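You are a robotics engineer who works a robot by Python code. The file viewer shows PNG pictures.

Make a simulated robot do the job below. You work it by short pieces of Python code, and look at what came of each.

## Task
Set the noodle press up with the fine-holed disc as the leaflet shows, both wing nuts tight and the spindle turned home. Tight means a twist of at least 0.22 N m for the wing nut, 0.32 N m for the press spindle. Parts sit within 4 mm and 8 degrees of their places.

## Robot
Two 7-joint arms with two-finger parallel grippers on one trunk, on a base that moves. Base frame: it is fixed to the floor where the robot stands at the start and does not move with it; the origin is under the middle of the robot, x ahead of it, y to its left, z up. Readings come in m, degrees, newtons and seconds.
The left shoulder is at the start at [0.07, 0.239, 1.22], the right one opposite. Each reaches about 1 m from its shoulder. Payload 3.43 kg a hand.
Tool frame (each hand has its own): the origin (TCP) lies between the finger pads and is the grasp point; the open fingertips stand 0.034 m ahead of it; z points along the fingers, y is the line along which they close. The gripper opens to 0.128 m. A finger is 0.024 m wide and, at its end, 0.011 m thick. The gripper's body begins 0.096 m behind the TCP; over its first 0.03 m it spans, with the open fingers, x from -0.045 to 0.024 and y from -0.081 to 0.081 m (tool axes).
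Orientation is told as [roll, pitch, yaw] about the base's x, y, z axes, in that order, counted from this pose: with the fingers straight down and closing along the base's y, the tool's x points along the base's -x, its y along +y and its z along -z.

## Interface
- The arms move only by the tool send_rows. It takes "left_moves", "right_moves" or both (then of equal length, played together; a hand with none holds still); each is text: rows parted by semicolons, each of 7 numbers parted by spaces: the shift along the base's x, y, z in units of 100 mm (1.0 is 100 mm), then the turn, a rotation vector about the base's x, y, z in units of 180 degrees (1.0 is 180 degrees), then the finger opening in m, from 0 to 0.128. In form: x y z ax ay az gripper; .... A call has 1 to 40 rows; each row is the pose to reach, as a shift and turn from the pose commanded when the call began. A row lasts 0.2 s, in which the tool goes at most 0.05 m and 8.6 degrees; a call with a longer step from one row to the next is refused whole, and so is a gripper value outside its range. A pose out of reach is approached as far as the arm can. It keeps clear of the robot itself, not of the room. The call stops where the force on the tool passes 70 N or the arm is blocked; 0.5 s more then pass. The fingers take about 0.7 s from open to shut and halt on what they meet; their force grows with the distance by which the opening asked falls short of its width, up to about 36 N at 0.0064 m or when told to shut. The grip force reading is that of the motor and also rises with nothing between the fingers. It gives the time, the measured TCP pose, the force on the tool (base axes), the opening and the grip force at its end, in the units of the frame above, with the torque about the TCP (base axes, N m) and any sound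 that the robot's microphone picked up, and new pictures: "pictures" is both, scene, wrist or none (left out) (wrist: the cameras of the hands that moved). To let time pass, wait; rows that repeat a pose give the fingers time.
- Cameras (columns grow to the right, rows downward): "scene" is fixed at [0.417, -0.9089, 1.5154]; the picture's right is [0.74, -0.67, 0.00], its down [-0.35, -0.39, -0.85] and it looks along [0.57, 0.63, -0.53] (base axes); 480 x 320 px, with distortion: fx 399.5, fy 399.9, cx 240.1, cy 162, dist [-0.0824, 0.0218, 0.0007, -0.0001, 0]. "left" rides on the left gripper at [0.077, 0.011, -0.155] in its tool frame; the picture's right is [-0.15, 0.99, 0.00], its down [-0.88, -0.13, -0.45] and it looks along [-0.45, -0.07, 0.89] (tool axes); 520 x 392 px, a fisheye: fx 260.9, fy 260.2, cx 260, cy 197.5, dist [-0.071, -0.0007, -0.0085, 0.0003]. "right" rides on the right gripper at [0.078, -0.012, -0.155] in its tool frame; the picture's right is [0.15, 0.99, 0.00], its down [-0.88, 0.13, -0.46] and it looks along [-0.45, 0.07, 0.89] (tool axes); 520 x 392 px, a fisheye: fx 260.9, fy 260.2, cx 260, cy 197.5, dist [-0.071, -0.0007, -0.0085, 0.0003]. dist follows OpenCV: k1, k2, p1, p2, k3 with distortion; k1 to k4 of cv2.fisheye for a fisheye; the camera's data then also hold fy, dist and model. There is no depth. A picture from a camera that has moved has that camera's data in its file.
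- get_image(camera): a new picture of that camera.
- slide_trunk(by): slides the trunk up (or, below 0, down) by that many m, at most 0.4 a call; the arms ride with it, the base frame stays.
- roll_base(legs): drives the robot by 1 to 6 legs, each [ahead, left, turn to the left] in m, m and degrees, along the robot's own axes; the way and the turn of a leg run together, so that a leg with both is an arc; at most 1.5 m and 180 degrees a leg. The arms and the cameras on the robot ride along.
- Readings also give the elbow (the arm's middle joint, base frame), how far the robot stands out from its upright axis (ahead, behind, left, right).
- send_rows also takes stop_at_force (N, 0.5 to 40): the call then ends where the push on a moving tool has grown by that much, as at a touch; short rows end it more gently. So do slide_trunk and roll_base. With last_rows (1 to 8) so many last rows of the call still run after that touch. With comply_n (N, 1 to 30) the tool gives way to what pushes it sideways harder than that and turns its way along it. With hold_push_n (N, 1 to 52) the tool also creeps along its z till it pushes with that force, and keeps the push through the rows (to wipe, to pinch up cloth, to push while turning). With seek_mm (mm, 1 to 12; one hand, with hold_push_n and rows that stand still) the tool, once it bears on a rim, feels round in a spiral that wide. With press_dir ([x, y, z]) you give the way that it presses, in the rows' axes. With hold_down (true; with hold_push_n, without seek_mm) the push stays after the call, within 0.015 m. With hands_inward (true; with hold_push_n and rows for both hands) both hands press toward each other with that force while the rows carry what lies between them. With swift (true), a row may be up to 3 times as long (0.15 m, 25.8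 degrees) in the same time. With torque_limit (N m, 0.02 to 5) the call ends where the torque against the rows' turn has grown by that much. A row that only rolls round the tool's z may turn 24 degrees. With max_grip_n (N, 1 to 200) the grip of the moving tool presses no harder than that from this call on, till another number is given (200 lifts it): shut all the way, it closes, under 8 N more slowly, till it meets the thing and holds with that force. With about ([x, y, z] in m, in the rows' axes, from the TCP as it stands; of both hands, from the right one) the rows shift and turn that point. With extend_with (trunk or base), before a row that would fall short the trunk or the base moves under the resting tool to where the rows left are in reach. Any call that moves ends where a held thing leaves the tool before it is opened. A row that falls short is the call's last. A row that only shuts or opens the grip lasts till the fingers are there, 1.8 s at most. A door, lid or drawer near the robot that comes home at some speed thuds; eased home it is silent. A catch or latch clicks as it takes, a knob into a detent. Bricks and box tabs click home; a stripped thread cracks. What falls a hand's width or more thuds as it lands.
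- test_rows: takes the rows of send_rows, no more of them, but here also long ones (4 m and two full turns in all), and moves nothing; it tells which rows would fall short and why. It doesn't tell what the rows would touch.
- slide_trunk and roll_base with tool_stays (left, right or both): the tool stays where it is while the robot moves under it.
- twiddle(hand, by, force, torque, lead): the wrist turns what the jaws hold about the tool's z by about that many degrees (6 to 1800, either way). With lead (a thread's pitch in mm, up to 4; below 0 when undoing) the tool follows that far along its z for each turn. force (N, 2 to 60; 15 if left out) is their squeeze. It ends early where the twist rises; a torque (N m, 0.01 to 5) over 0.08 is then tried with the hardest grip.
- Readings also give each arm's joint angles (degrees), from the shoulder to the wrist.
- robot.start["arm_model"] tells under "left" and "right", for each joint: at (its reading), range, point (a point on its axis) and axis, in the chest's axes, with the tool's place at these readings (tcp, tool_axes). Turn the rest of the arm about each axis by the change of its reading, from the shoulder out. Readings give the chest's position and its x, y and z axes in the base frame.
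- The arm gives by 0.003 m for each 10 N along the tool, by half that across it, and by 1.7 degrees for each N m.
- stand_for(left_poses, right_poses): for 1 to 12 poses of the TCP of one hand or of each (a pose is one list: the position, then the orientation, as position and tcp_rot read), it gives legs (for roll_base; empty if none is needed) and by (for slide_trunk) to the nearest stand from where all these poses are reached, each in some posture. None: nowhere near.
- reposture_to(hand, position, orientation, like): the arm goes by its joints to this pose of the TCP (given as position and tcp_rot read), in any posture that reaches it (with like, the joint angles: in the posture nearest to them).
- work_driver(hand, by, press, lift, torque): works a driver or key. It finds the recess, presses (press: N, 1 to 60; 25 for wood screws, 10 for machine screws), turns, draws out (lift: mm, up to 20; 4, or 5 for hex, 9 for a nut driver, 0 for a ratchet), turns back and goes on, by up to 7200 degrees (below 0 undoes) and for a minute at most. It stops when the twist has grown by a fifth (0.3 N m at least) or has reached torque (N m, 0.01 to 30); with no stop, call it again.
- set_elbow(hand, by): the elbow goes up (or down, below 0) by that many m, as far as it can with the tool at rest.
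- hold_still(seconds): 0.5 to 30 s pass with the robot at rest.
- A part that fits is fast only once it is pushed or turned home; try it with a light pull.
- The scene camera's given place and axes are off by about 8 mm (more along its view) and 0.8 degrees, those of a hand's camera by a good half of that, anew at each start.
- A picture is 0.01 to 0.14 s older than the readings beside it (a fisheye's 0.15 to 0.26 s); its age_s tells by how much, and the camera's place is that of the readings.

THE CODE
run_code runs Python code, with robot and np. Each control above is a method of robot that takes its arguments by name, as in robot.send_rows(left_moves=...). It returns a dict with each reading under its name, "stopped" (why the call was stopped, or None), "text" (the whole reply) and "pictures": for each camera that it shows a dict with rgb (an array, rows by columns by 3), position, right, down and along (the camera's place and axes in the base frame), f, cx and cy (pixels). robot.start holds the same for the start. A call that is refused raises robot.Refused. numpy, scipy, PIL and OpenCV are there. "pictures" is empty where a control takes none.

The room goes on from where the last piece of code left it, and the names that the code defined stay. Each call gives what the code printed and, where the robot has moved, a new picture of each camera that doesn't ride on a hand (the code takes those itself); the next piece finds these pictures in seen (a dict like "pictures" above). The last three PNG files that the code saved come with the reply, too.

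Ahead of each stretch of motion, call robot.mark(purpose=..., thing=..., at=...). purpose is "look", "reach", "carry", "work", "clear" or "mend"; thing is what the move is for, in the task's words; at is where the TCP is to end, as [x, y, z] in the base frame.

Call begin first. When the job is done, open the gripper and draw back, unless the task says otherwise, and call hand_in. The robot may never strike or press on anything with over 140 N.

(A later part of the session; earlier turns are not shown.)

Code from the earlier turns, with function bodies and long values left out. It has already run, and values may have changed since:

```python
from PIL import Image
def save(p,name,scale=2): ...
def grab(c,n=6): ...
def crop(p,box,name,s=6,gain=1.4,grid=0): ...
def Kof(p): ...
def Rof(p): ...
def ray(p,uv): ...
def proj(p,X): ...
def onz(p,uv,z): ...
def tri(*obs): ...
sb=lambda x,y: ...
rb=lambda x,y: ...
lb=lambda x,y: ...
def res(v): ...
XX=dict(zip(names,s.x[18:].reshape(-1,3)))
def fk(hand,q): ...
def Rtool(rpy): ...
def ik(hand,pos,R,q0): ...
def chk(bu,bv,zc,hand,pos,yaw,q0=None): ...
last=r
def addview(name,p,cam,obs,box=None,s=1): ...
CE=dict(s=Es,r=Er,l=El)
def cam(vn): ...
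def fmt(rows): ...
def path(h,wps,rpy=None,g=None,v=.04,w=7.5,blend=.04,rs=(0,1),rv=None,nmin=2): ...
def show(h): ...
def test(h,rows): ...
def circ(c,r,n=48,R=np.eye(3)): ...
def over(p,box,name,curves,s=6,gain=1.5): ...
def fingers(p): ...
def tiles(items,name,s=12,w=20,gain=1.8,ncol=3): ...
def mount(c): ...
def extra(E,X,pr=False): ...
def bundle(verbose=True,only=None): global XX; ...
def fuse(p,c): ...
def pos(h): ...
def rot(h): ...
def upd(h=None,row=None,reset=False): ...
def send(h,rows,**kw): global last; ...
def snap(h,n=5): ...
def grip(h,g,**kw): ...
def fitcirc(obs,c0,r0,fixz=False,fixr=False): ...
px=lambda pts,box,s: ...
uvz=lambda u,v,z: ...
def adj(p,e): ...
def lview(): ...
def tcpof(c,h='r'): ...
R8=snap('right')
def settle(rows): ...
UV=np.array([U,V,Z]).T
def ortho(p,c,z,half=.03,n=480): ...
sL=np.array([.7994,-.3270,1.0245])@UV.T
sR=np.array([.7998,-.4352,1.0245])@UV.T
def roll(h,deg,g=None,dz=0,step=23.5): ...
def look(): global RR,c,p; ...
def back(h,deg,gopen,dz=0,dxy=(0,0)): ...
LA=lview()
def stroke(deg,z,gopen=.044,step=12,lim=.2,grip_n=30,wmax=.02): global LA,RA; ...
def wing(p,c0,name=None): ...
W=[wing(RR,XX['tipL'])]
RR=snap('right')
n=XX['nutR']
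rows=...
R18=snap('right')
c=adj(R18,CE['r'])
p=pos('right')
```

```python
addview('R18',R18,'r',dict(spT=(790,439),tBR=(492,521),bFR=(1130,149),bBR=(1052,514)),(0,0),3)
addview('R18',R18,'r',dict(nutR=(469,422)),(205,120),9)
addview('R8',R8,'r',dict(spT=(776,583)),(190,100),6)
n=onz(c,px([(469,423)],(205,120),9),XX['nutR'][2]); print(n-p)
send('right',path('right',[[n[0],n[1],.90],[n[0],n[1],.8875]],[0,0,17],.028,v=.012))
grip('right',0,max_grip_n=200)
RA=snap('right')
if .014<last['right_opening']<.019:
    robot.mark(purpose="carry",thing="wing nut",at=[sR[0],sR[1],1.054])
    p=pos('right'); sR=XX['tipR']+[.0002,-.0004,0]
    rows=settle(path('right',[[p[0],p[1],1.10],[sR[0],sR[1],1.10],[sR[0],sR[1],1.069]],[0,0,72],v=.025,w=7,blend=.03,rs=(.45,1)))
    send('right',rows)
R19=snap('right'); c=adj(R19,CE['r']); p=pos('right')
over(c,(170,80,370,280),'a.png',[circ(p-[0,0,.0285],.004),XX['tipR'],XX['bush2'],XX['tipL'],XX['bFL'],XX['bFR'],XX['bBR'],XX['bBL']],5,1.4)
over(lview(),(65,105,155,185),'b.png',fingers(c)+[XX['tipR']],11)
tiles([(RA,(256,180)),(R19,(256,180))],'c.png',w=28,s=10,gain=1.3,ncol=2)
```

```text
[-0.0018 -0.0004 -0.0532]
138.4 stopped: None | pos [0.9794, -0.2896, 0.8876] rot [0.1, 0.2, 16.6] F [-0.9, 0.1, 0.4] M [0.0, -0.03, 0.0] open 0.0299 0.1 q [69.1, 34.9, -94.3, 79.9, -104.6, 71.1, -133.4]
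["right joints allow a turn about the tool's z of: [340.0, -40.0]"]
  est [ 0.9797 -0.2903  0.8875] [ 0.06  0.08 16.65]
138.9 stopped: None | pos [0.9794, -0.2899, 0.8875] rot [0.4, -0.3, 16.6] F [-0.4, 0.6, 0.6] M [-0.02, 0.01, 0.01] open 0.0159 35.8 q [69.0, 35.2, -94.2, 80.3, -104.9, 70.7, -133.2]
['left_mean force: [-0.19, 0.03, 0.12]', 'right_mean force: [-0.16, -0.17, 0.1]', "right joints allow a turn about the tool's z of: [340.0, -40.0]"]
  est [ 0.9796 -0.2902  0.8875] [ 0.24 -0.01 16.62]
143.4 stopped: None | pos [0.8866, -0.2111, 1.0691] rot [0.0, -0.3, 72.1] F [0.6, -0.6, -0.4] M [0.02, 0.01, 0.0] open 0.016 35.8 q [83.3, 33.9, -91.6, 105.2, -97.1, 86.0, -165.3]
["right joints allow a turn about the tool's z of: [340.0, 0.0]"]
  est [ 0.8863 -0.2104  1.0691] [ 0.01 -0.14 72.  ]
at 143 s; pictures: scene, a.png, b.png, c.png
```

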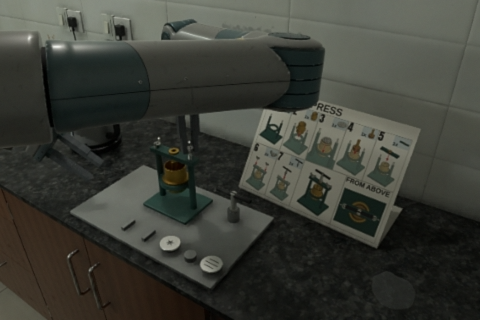

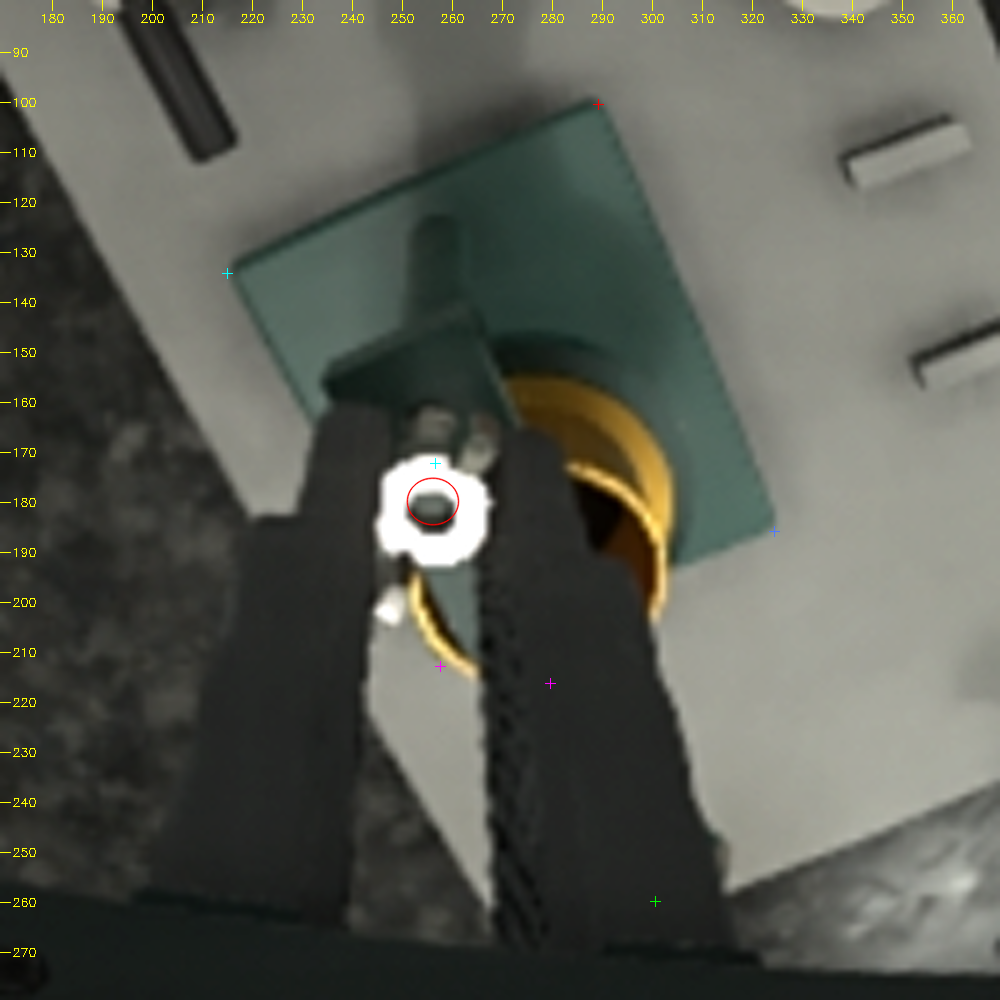

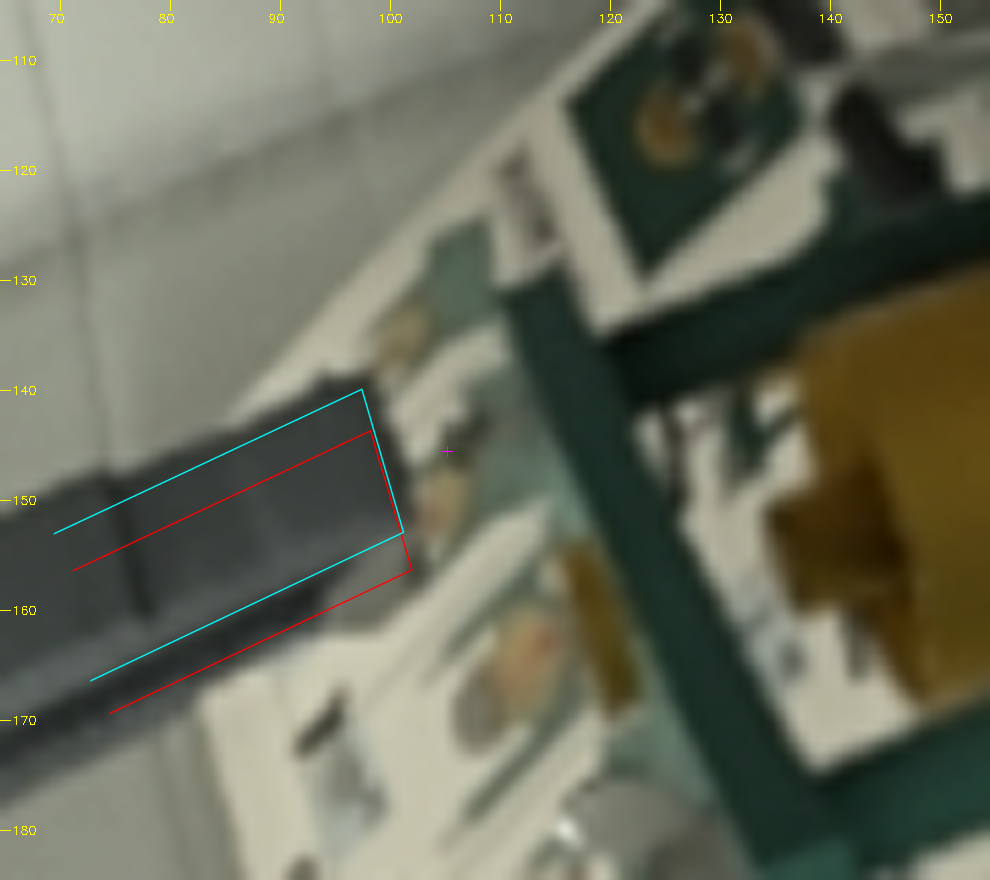

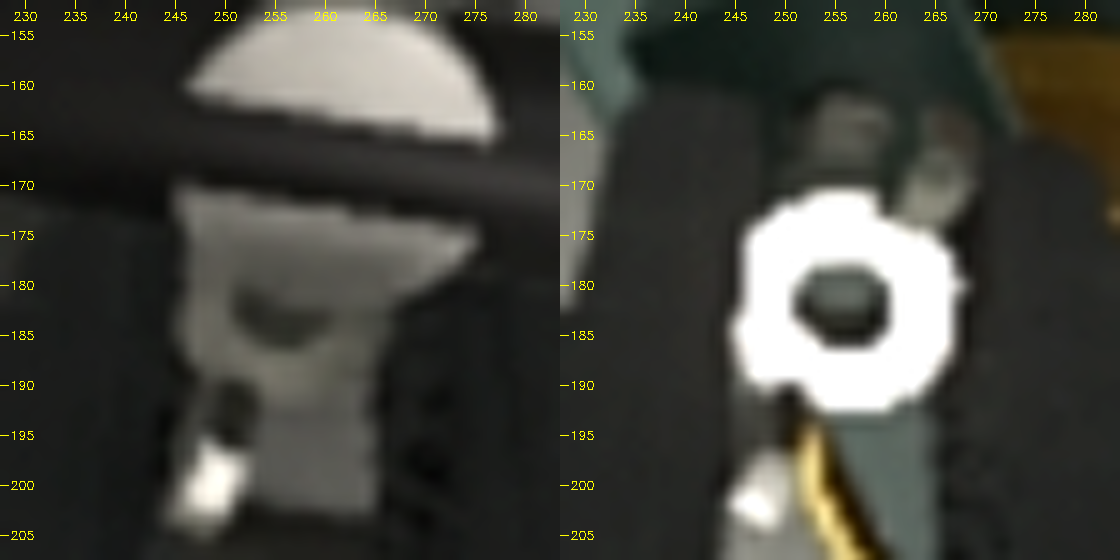

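```python
nut=onz(c,(255.7,181.9),p[2]-.0283); noff=nut-p; noff[2]=0
tx=R19['R'][:,0]
stud=onz(c,(256.8,160.5),1.0108)-tx*.004
print(noff,stud,XX['tipR'])
for k,q in dict(bFR=(598,99),bBR=(230,271),bFL=(779,529)).items(): print(k,(onz(c,px(q,(170,80),5),XX[k][2])-XX[k]))
goal=(stud+XX['tipR'])/2; d=goal-nut; d[2]=0; print(d)
assert np.linalg.norm(stud[:2]-XX['tipR'][:2])<.002
send('right',path('right',[p+d-[0,0,.003],p+d-[0,0,.018]],v=.0025),stop_at_force=4)
RR=snap('right')
tiles([(RR,(256,180)),(lview(),(108,146))],'c.png',w=28,s=10,gain=1.1,ncol=2)
```

```text
[0.0005 0.0017 0.    ] [ 0.8861 -0.2118  1.0108] [ 0.8859 -0.2101  1.0245]
bFR [-0.     -0.0018  0.    ]
bBR [-0.0008 -0.0005  0.    ]
bFL [-0.0016 -0.0005  0.    ]
[-0.0008 -0.0023  0.    ]
146.2 stopped: stopped in row 10 (right hand): the force on the tool changed by as much as was asked; the commanded pose now lies on the row's line, as far along as the tool got | pos [0.885, -0.2112, 1.0529] rot [-0.1, -0.3, 72.2] F [-1.1, -0.7, 0.1] M [0.02, -0.05, 0.02] open 0.016 36.1 q [82.0, 34.0, -92.2, 105.0, -98.4, 85.0, -165.5]
["right joints allow a turn about the tool's z of: [340.0, 0.0]", "stopped in row 10 (right hand): the force on the tool changed by as much as was asked; the commanded pose now lies on the row's line, as far along as the tool got"]
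  est [ 0.8854 -0.2114  1.0536] [-0.09 -0.28 72.19]
at 146 s; pictures: scene, c.png
```

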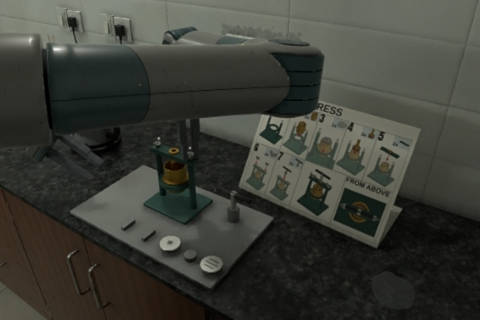

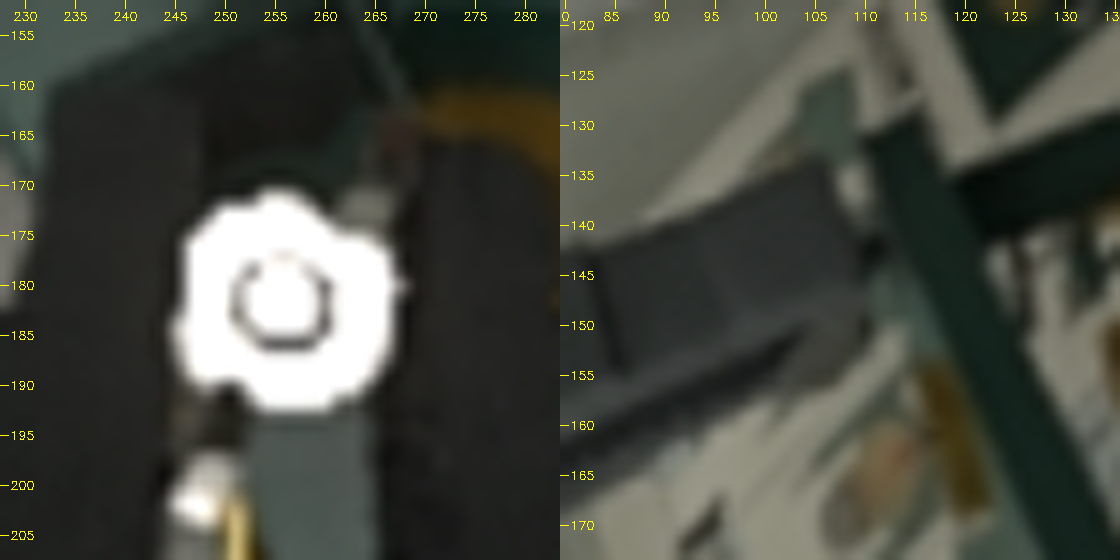

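```python
robot.mark(purpose="work",thing="wing nut",at=[sR[0],sR[1],1.049])
ab=[.0004,.0014,0]
try: send('right',roll('right',-332,step=20),hold_push_n=4,torque_limit=.2,about=ab)
except robot.Refused as e:
    print(e); send('right',roll('right',-332,step=8.4),hold_push_n=4,torque_limit=.2,about=ab)
RR=snap('right')
tiles([(RR,(256,180)),(lview(),(108,146))],'c.png',w=28,s=10,gain=1.1,ncol=2)
```

```text
150.9 stopped: None | pos [0.8867, -0.2116, 1.0532] rot [-0.2, -0.3, 100.3] F [-0.4, 2.9, 3.5] M [0.08, -0.04, 0.05] open 0.0159 36.0 q [62.5, 30.7, -64.6, 104.9, -110.9, 104.8, 161.1]
["right joints allow a turn about the tool's z of: [10.0, -330.0]"]
  est [ 0.886  -0.2113  1.0529] [ -0.21  -0.32 100.25]
at 151 s; pictures: scene, c.png
```

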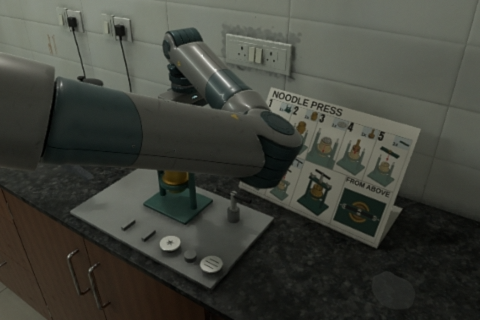

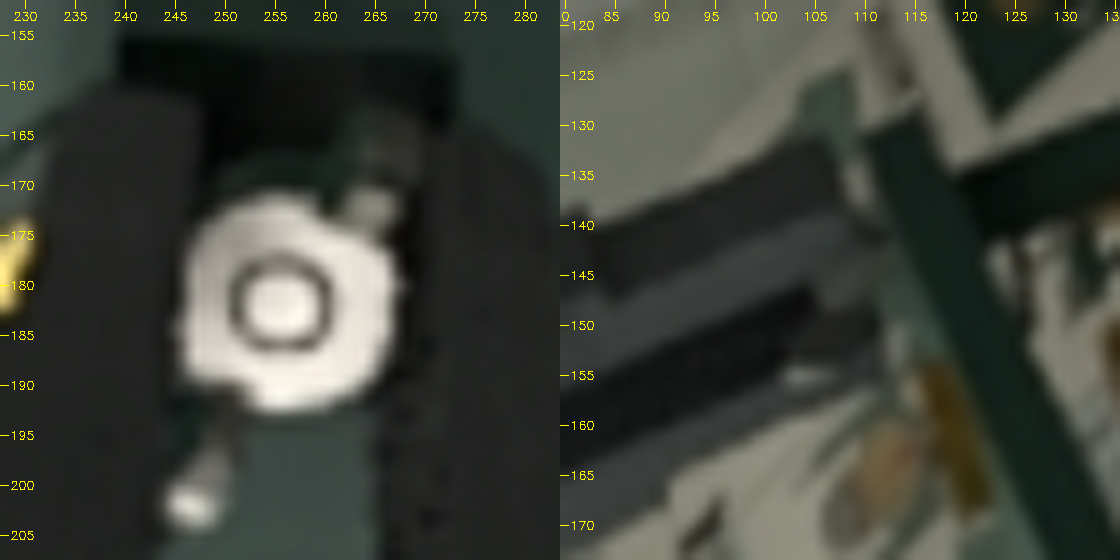

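```python
def stroke(deg,z,gopen=.044,step=12,lim=.2,grip_n=30,wmax=.02,dxy=(0,0),turn=None):
    global RA,LA
    send('right',back('right',deg,gopen,z-(pos('right')[2]-.0008),dxy),max_grip_n=grip_n)
    RA=snap('right',2); LA=lview()
    if last['right_opening']>wmax or np.hypot(*last['right_wrist_force'][:2])>6: print('bad grip'); return False
    send('right',roll('right',-(turn or deg),step=step),hold_push_n=3,torque_limit=lim)
    return not last['stopped']
stroke(333,1.0525,step=22,dxy=(-.0002,.0014),turn=335)
RR=snap('right')
tiles([(RA,(256,180)),(RR,(256,180)),(LA,(108,146)),(lview(),(108,146))],'c.png',w=28,s=8,gain=1.1,ncol=2)
```

```text
156.1 stopped: None | pos [0.8864, -0.2111, 1.0528] rot [-0.1, -0.2, 73.2] F [-0.8, -0.4, -0.2] M [0.05, 0.11, -0.03] open 0.0166 25.8 q [81.8, 33.9, -92.1, 104.9, -98.7, 85.0, -166.5]
["right joints allow a turn about the tool's z of: [350.0, 0.0]"]
  est [ 0.8859 -0.2105  1.0533] [-0.16 -0.26 73.24]
160.7 stopped: None | pos [0.886, -0.2117, 1.051] rot [-0.2, -0.1, 98.2] F [-0.7, 1.0, 3.0] M [0.02, 0.07, 0.01] open 0.0166 25.1 q [61.9, 30.2, -63.8, 104.7, -111.6, 105.6, 162.8]
["right joints allow a turn about the tool's z of: [10.0, -340.0]"]
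  est [ 0.886  -0.2111  1.051 ] [-0.22 -0.11 98.16]
at 161 s; pictures: scene, c.png
```

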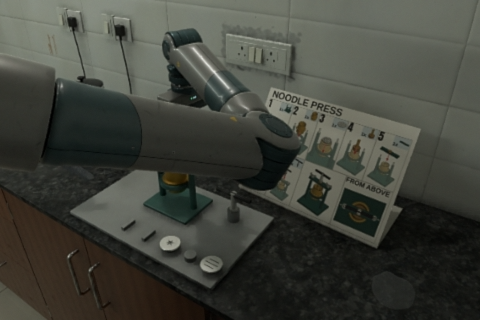

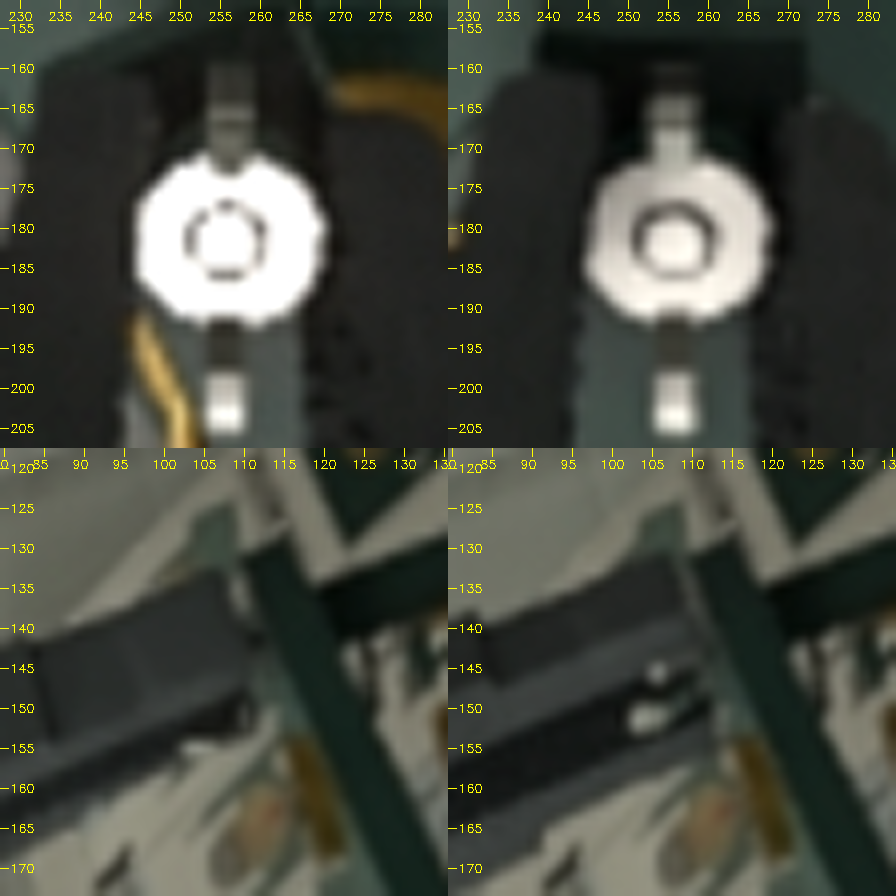

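```python
ok=stroke(204,1.0518,step=21,dxy=(0,.0006)) and stroke(336,1.0512,step=16) and stroke(204,1.0502,step=10)
RR=snap('right')
tiles([(RA,(256,180)),(RR,(256,180)),(LA,(108,146)),(lview(),(108,146))],'c.png',w=28,s=8,gain=1.1,ncol=2)
```

```text
164.8 stopped: None | pos [0.8866, -0.2107, 1.0514] rot [-0.1, -0.5, -57.9] F [-0.3, 0.7, 0.0] M [0.03, -0.01, 0.01] open 0.0163 28.2 q [76.5, 33.4, -84.6, 104.5, -101.7, 91.1, -36.4]
["right joints allow a turn about the tool's z of: [210.0, -130.0]"]
  est [ 0.886  -0.2108  1.052 ] [ -0.2   -0.29 -57.89]
167.9 stopped: None | pos [0.8856, -0.2096, 1.0503] rot [-0.1, -0.4, 97.8] F [-1.7, 3.9, 1.8] M [0.08, -0.02, 0.03] open 0.0162 27.8 q [62.7, 30.6, -65.1, 104.7, -110.8, 104.4, 163.6]
["right joints allow a turn about the tool's z of: [10.0, -340.0]"]
  est [ 0.8854 -0.2101  1.051 ] [-0.06 -0.39 97.78]
173.2 stopped: None | pos [0.8856, -0.2112, 1.052] rot [0.0, -0.1, 74.1] F [-1.7, -0.6, 3.0] M [-0.07, -0.07, 0.04] open 0.0164 25.4 q [81.1, 33.8, -91.3, 104.7, -99.0, 85.7, -167.5]
["right joints allow a turn about the tool's z of: [350.0, 0.0]"]
  est [ 0.8854 -0.2106  1.052 ] [-0.06 -0.25 73.91]
178.0 stopped: None | pos [0.8855, -0.2091, 1.0498] rot [-0.1, -0.5, 97.7] F [0.5, 3.1, 2.5] M [0.05, -0.01, 0.02] open 0.0156 35.6 q [60.6, 29.8, -62.1, 104.7, -112.5, 106.5, 162.6]
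["right joints allow a turn about the tool's z of: [10.0, -340.0]"]
  est [ 0.8858 -0.2089  1.0501] [-0.14 -0.57 97.74]
182.2 stopped: None | pos [0.8861, -0.2103, 1.0506] rot [0.0, -0.3, -57.9] F [2.3, 1.6, 0.5] M [0.02, -0.01, 0.07] open 0.0167 25.1 q [75.4, 33.4, -83.5, 104.6, -102.5, 91.7, -36.5]
["right joints allow a turn about the tool's z of: [210.0, -130.0]"]
  est [ 0.8861 -0.2096  1.0508] [ -0.11  -0.48 -58.1 ]
187.0 stopped: None | pos [0.8855, -0.2116, 1.0491] rot [-0.2, -0.5, 97.9] F [2.7, 4.3, 1.4] M [0.04, 0.03, 0.03] open 0.0167 25.0 q [60.9, 30.1, -62.9, 105.0, -112.3, 105.7, 163.0]
["right joints allow a turn about the tool's z of: [10.0, -340.0]"]
  est [ 0.8853 -0.2106  1.0494] [-0.21 -0.55 97.82]
at 187 s; pictures: scene, c.png
```

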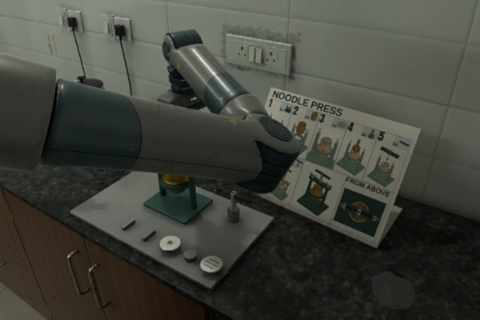

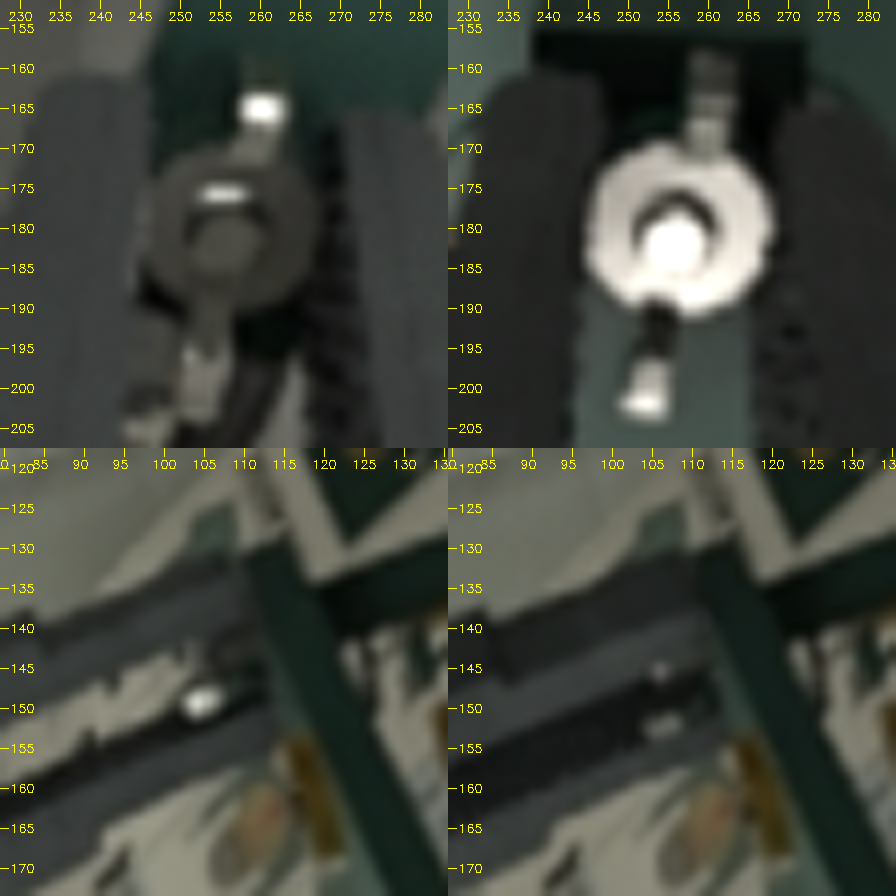

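```python
ok=stroke(170,1.0498,step=6,lim=.16,dxy=(.0003,.0004),grip_n=200)
RR=snap('right')
tiles([(RA,(256,180)),(RR,(256,180)),(LA,(108,146)),(lview(),(108,146))],'c.png',w=28,s=8,gain=1.3,ncol=2)
```

```text
191.2 stopped: None | pos [0.886, -0.2111, 1.0498] rot [-0.1, -0.4, -91.9] F [2.3, -0.2, 0.6] M [0.03, -0.1, -0.04] open 0.0167 36.3 q [74.7, 33.3, -82.7, 104.4, -102.8, 92.3, -2.8]
["right joints allow a turn about the tool's z of: [180.0, -170.0]"]
  est [ 0.8857 -0.2107  1.0503] [ -0.13  -0.49 -92.06]
194.8 stopped: stopped in row 13 (right hand): the torque grew by the amount asked; the commanded pose is now the measured one | pos [0.8854, -0.2095, 1.0481] rot [0.1, -0.5, -159.6] F [-0.5, -0.2, -0.3] M [-0.04, -0.02, -0.15] open 0.0155 35.7 q [70.5, 32.7, -76.7, 104.3, -105.1, 96.3, 63.6]
["right joints allow a turn about the tool's z of: [110.0, -230.0]", 'stopped in row 13 (right hand): the torque grew by the amount asked; the commanded pose is now the measured one']
  est [ 0.8849 -0.2102  1.0486] [  -0.     -0.5  -159.58]
at 195 s; pictures: scene, c.png
```

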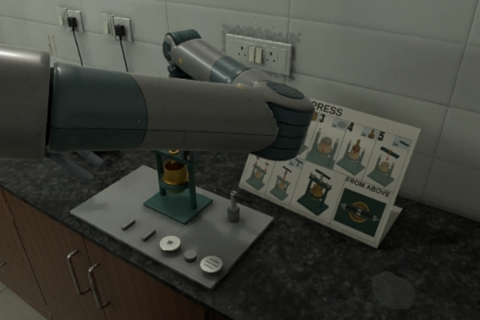

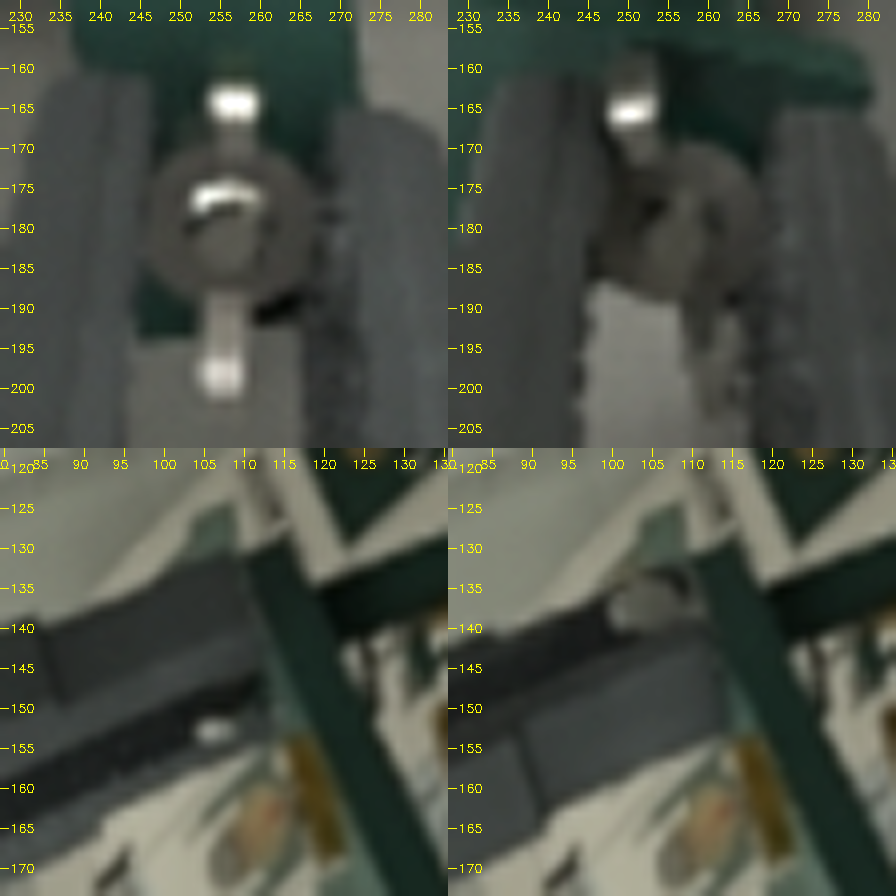

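```python
send('right',settle(roll('right',-11,step=2)))
for i in range(3):
    m=last['right_moment'][2]
    if m>=.36: break
    send('right',settle(roll('right',-min(7,(.45-m)/.034),step=2)))
RR=snap('right')
tiles([(RR,(256,180)),(lview(),(108,146))],'c.png',w=28,s=8,gain=1.3,ncol=2)
bundle(only=['tipL','tipR','bush2','spT','nutR','tBR'])
c=cam('R18'); zT=XX['spT'][2]
print(onz(c,px([(530,397),(1043,476)],(0,0),3),zT-.006)@UV)
print('T dia',np.linalg.norm(np.diff(onz(c,px([(200,75),(180,250)],(205,120),9),zT-.006),axis=0)),'boss',np.linalg.norm(np.diff(onz(c,px([(404,225),(657,252)],(205,120),9),zT),axis=0)))
s=XX['spT']
over(cam('S'),(205,180,265,230),'a.png',[s,s-[0,0,.02],s-[0,0,.04],s-[0,0,.06],s-[0,0,.08]],16,2.0)
over(cam('R2'),(370,150,450,250),'b.png',[s,s-[0,0,.02],s-[0,0,.04],s-[0,0,.06],s-[0,0,.08]],9,1.8)
```

```text
196.3 stopped: None | pos [0.8857, -0.2093, 1.0481] rot [0.0, -0.8, -169.4] F [-1.0, -0.2, 1.1] M [0.04, 0.0, 0.32] open 0.0156 35.6 q [69.8, 32.5, -75.7, 104.0, -105.3, 97.0, 73.1]
["right joints allow a turn about the tool's z of: [100.0, -240.0]"]
  est [ 0.8851 -0.2096  1.0487] [  -0.04   -0.63 -170.01]
197.1 stopped: None | pos [0.8858, -0.2093, 1.0481] rot [0.0, -0.7, -172.9] F [-1.0, -1.5, 0.4] M [0.01, -0.08, 0.37] open 0.0156 35.6 q [69.6, 32.5, -75.3, 104.1, -105.5, 97.2, 76.5]
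["right joints allow a turn about the tool's z of: [100.0, -250.0]"]
  est [ 0.8853 -0.2097  1.0488] [  -0.04   -0.65 -173.55]
S rms 0.29 {} [ 0.3 -0.1  0.   0.1 -0.1 -0.3]
R0 rms 0.2 {} [-0.9  0.2 -1.   0.  -0.  -0.1]
L0 rms 0.29 {} [ 1.   1.   0.3 -0.  -0.1 -0.3]
R1 rms 0.26 {'bBR': array([-0.8,  0.2])} [ 0.2  0.2  0.1 -0.2  0.1  0.4]
L1 rms 0.32 {'barrelT': array([-0.3, -0.9])} [-0.1  1.   0.7 -0.9 -0.1 -0.9]
L2 rms 0.34 {'nutL': array([-1.1, -0. ])} [-1.7 -1.3 -0.7 -0.2 -1.9  1.5]
L3 rms 0.32 {} [ 0.2 -0.6 -1.7  0.5  1.  -0.1]
L4 rms 0.26 {} [-0.8 -0.9  0.1  0.  -0.2 -0.9]
L5 rms 0.35 {} [ 0.9  0.4  0.   0.1  0.5 -0.1]
R2 rms 0.45 {'bFR': array([-1.5,  0.7]), 'tipR': array([ 1. , -0.5])} [-0.1 -1.1 -1.  -0.3  0.4  0.3]
R3 rms 0.23 {} [ 0.   0.  -0.7 -0.3 -0.1 -0.2]
R4 rms 0.32 {} [-0.4 -1.5 -1.1  0.5  0.1 -2.1]
R7 rms 0.3 {} [ 0.2 -0.4  0.5  0.6 -0.6 -0.2]
R8 rms 0.16 {} [-0.2  0.1  0.1 -0.1  0.3  0.3]
R13 rms 0.18 {} [-0.2 -0.7  0.4 -0.3  0.2  0.2]
R16 rms 0.19 {} [ 1.4 -0.5  0.2 -0.1  0.8  1.7]
R14 rms 0.02 {} [ 0.3  0.1  0.  -0.1  0.1  0. ]
R18 rms 0.57 {'bBR': array([-1.7, -0.3])} [-0.3  1.3  0.6  0.2 -0.6  0.7]
s [ 6.3 -1.3  0.1  3.7 -3.3 -8.2 -1.7 -0.   0.5] [2.5 2.7 4.4 3.8 3.6 2.3 4.2 2.8 2.8]
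r [  1.4  -2.4  -4.3 -10.6   5.2   0.3   0.4  -3.   -0.8] [0.3 0.3 0.8 2.3 2.4 1.4 2.1 2.1 2.1]
l [  3.3  -4.   -2.4 -10.7   1.5  -2.6  -2.8   1.7  -0.2] [0.4 0.4 0.7 2.3 2.5 1.4 1.9 2.  2. ]
tipL [ 0.8569 -0.1059  1.0246] uv 0.7992 -0.3269 [0.4 0.4 0.6]
tipR [ 0.8857 -0.2102  1.0246] uv 0.7997 -0.435 [0.4 0.4 0.6]
bush2 [ 0.8724 -0.1586  1.0165] uv 0.8003 -0.3818 [0.4 0.4 1.1]
spT [ 0.9429 -0.304   0.9331] uv 0.8303 -0.5406 [0.5 0.4 0.8]
nutR [ 0.9809 -0.2901  0.8585] uv 0.8706 -0.5371 [0.5 0.5 0.8]
tBR [ 1.0284 -0.3682  0.8474] uv 0.8959 -0.625 [0.7 0.7 0.8]
[[ 0.8308 -0.5914  0.9271]
 [ 0.8291 -0.4886  0.9271]]
T dia 0.011684008370565171 boss 0.015447281207105949
at 197 s; pictures: scene, c.png, a.png, b.png
```

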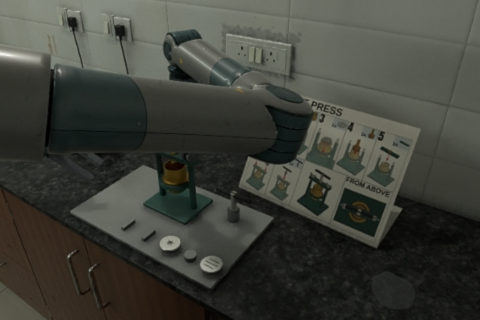

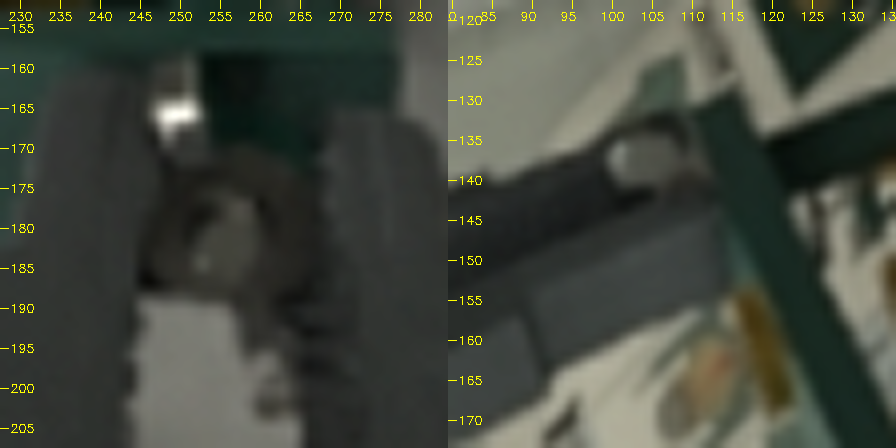

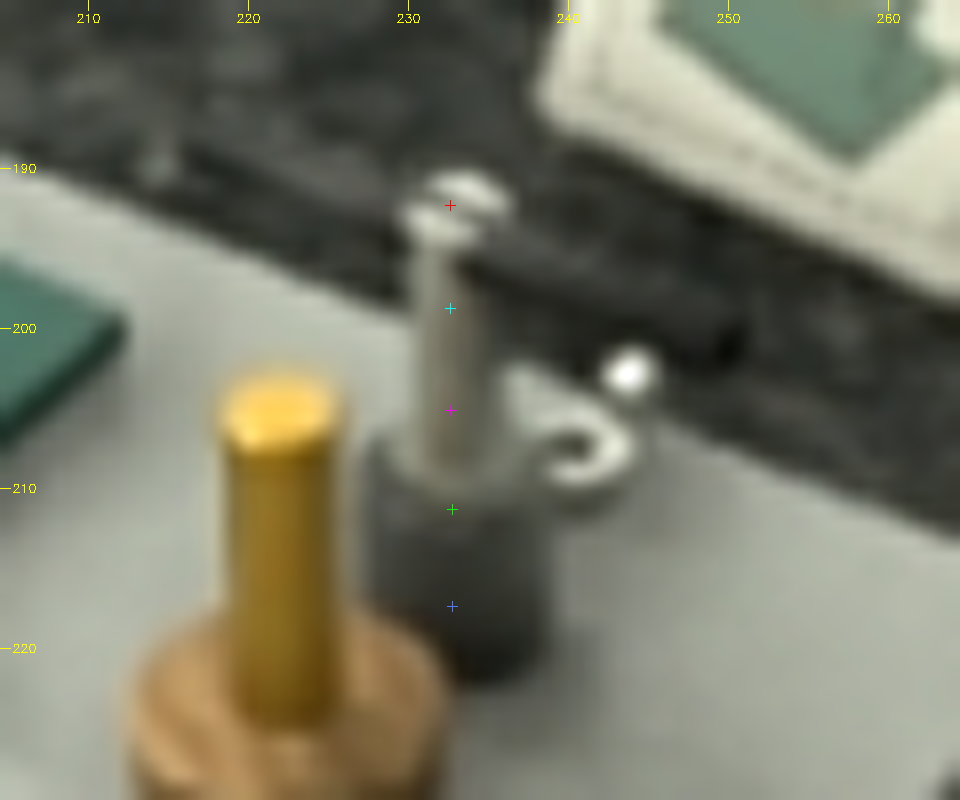

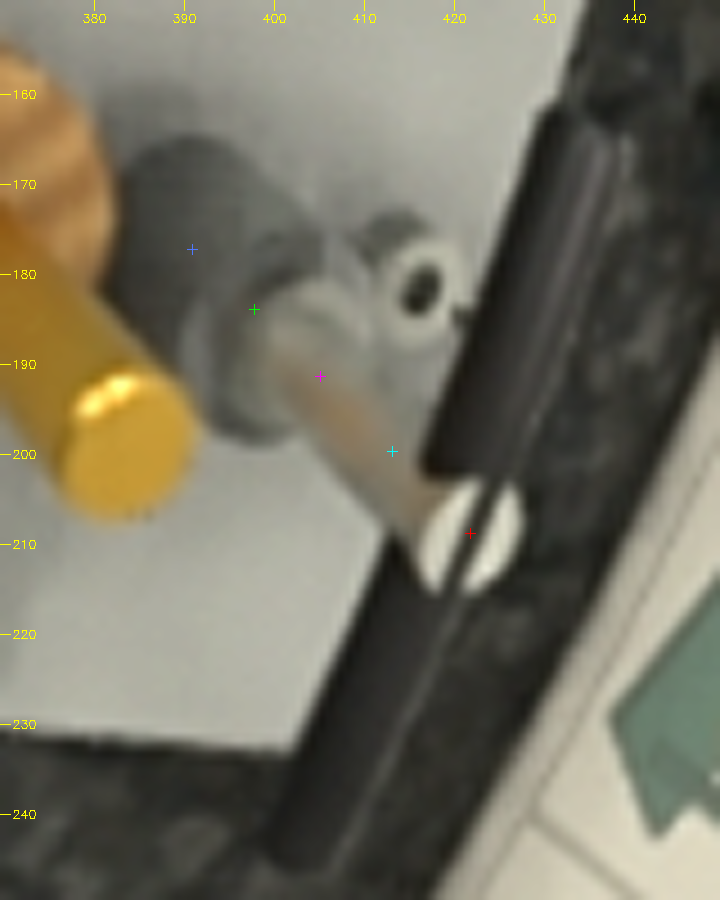

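```python
robot.mark(purpose="clear",thing="wing nut",at=[sR[0],sR[1],1.09])
grip('right',.034)
s=XX['spT']; p=pos('right')
robot.mark(purpose="reach",thing="press spindle",at=[s[0],s[1],.943])
rows=settle(path('right',[[p[0],p[1],1.10],[s[0],s[1],1.09],[s[0],s[1],.943]],[0,0,-74],.036,v=.025,w=8,blend=.03,rs=(.12,.8)))
test('right',rows); send('right',rows)
R20=snap('right'); c=adj(R20,CE['r']); p=pos('right')
over(c,(195,100,315,270),'a.png',fingers(c)+[circ(np.r_[p[:2],s[2]],.008)],6,1.6)
over(lview(),(105,65,205,145),'b.png',fingers(c),10)
```

```text
197.6 stopped: None | pos [0.8853, -0.2118, 1.0489] rot [-0.1, -0.7, -174.0] F [-0.1, -0.3, 1.3] M [0.0, 0.0, -0.01] open 0.0337 0.1 q [69.5, 32.5, -75.2, 104.0, -105.4, 97.3, 77.5]
['left_mean force: [-0.1, -0.39, -0.21]', 'right_mean force: [-0.4, -0.01, -0.25]', "right joints allow a turn about the tool's z of: [100.0, -250.0]"]
  est [ 0.8853 -0.2099  1.0488] [  -0.05   -0.72 -173.43]
every row is in reach
203.0 stopped: None | pos [0.9426, -0.3059, 0.9437] rot [-0.3, 0.4, -74.6] F [0.0, 0.8, -0.2] M [-0.01, 0.02, -0.03] open 0.0366 0.0 q [65.1, 41.0, -82.4, 93.7, -108.9, 82.1, -37.4]
["right joints allow a turn about the tool's z of: [230.0, -130.0]"]
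  est [ 0.9428 -0.3043  0.9431] [ -0.09   0.15 -74.25]
at 203 s; pictures: scene, a.png, b.png
```

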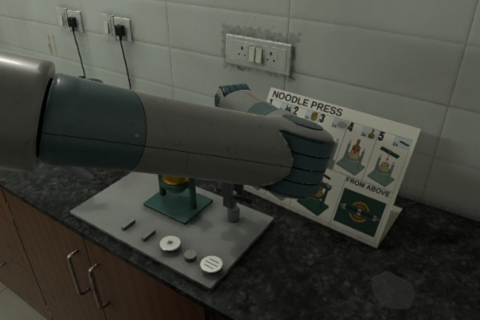

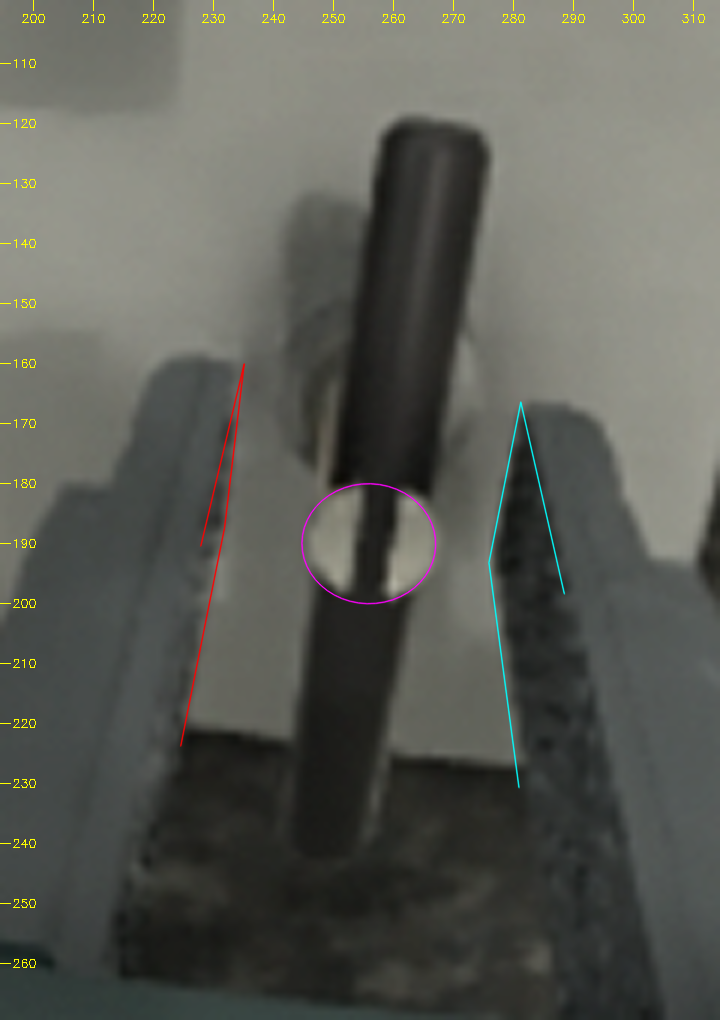

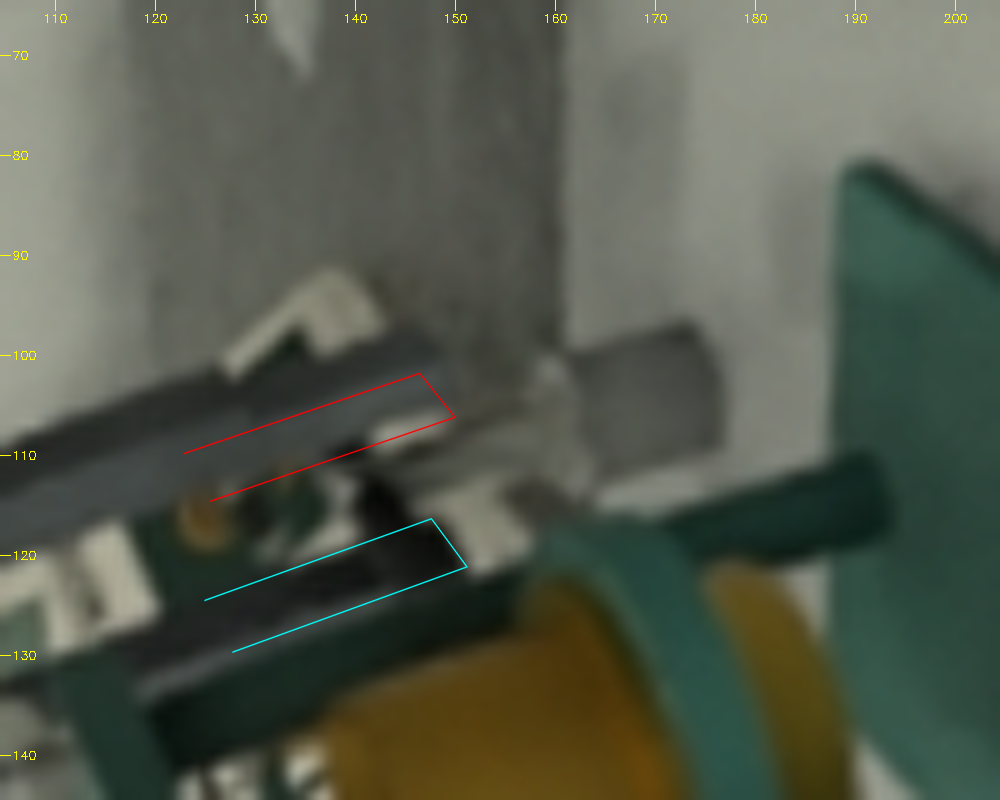

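```python
grip('right',0,max_grip_n=200)
if .010<last['right_opening']<.018:
    b=XX['bush2']; p=pos('right')
    robot.mark(purpose="carry",thing="press spindle",at=[b[0],b[1],1.09])
    rows=settle(path('right',[[p[0],p[1],1.16],[b[0],b[1],1.16],[b[0],b[1],1.119]],[0,0,76],v=.02,w=8.4,blend=.03,rs=(.2,1)))
    send('right',rows)
R21=snap('right'); c=adj(R21,CE['r']); p=pos('right'); L6=lview()
over(c,(180,60,340,270),'a.png',[circ(p-[0,0,.01],.008),circ(XX['bush2'],.013),XX['tipR'],XX['tipL'],XX['bFL'],XX['bFR'],XX['bBR'],XX['bBL']],5,1.6)
over(L6,(60,130,150,210),'b.png',[p-[0,0,k] for k in (.01,.05,.07,.09)]+[XX['bush2']],11)
q=cam('S'); q['rgb']=grab('scene')['rgb']
over(q,(145,105,205,175),'c.png',[p-[0,0,k] for k in (.01,.05,.07,.09)]+[XX['bush2']],12,2)
```

```text
203.6 stopped: None | pos [0.9429, -0.3061, 0.9435] rot [-0.4, 0.4, -74.6] F [0.7, -0.9, 0.4] M [0.01, -0.03, 0.0] open 0.0136 36.0 q [65.1, 41.0, -82.4, 93.7, -108.9, 82.1, -37.5]
['left_mean force: [-0.07, 0.3, -0.23]', 'right_mean force: [-0.28, -0.02, -0.08]', "right joints allow a turn about the tool's z of: [230.0, -130.0]"]
  est [ 0.9429 -0.3046  0.9431] [ -0.23   0.28 -74.59]
210.7 stopped: None | pos [0.8716, -0.1602, 1.1191] rot [0.3, 0.2, 76.0] F [-0.4, 0.3, 0.0] M [0.0, -0.02, -0.01] open 0.0136 35.8 q [82.5, 27.1, -83.0, 103.1, -95.5, 95.1, -165.5]
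["right joints allow a turn about the tool's z of: [340.0, 0.0]"]
  est [ 0.8724 -0.1592  1.1191] [ 0.01  0.18 76.01]
at 211 s; pictures: scene, a.png, b.png, c.png
```

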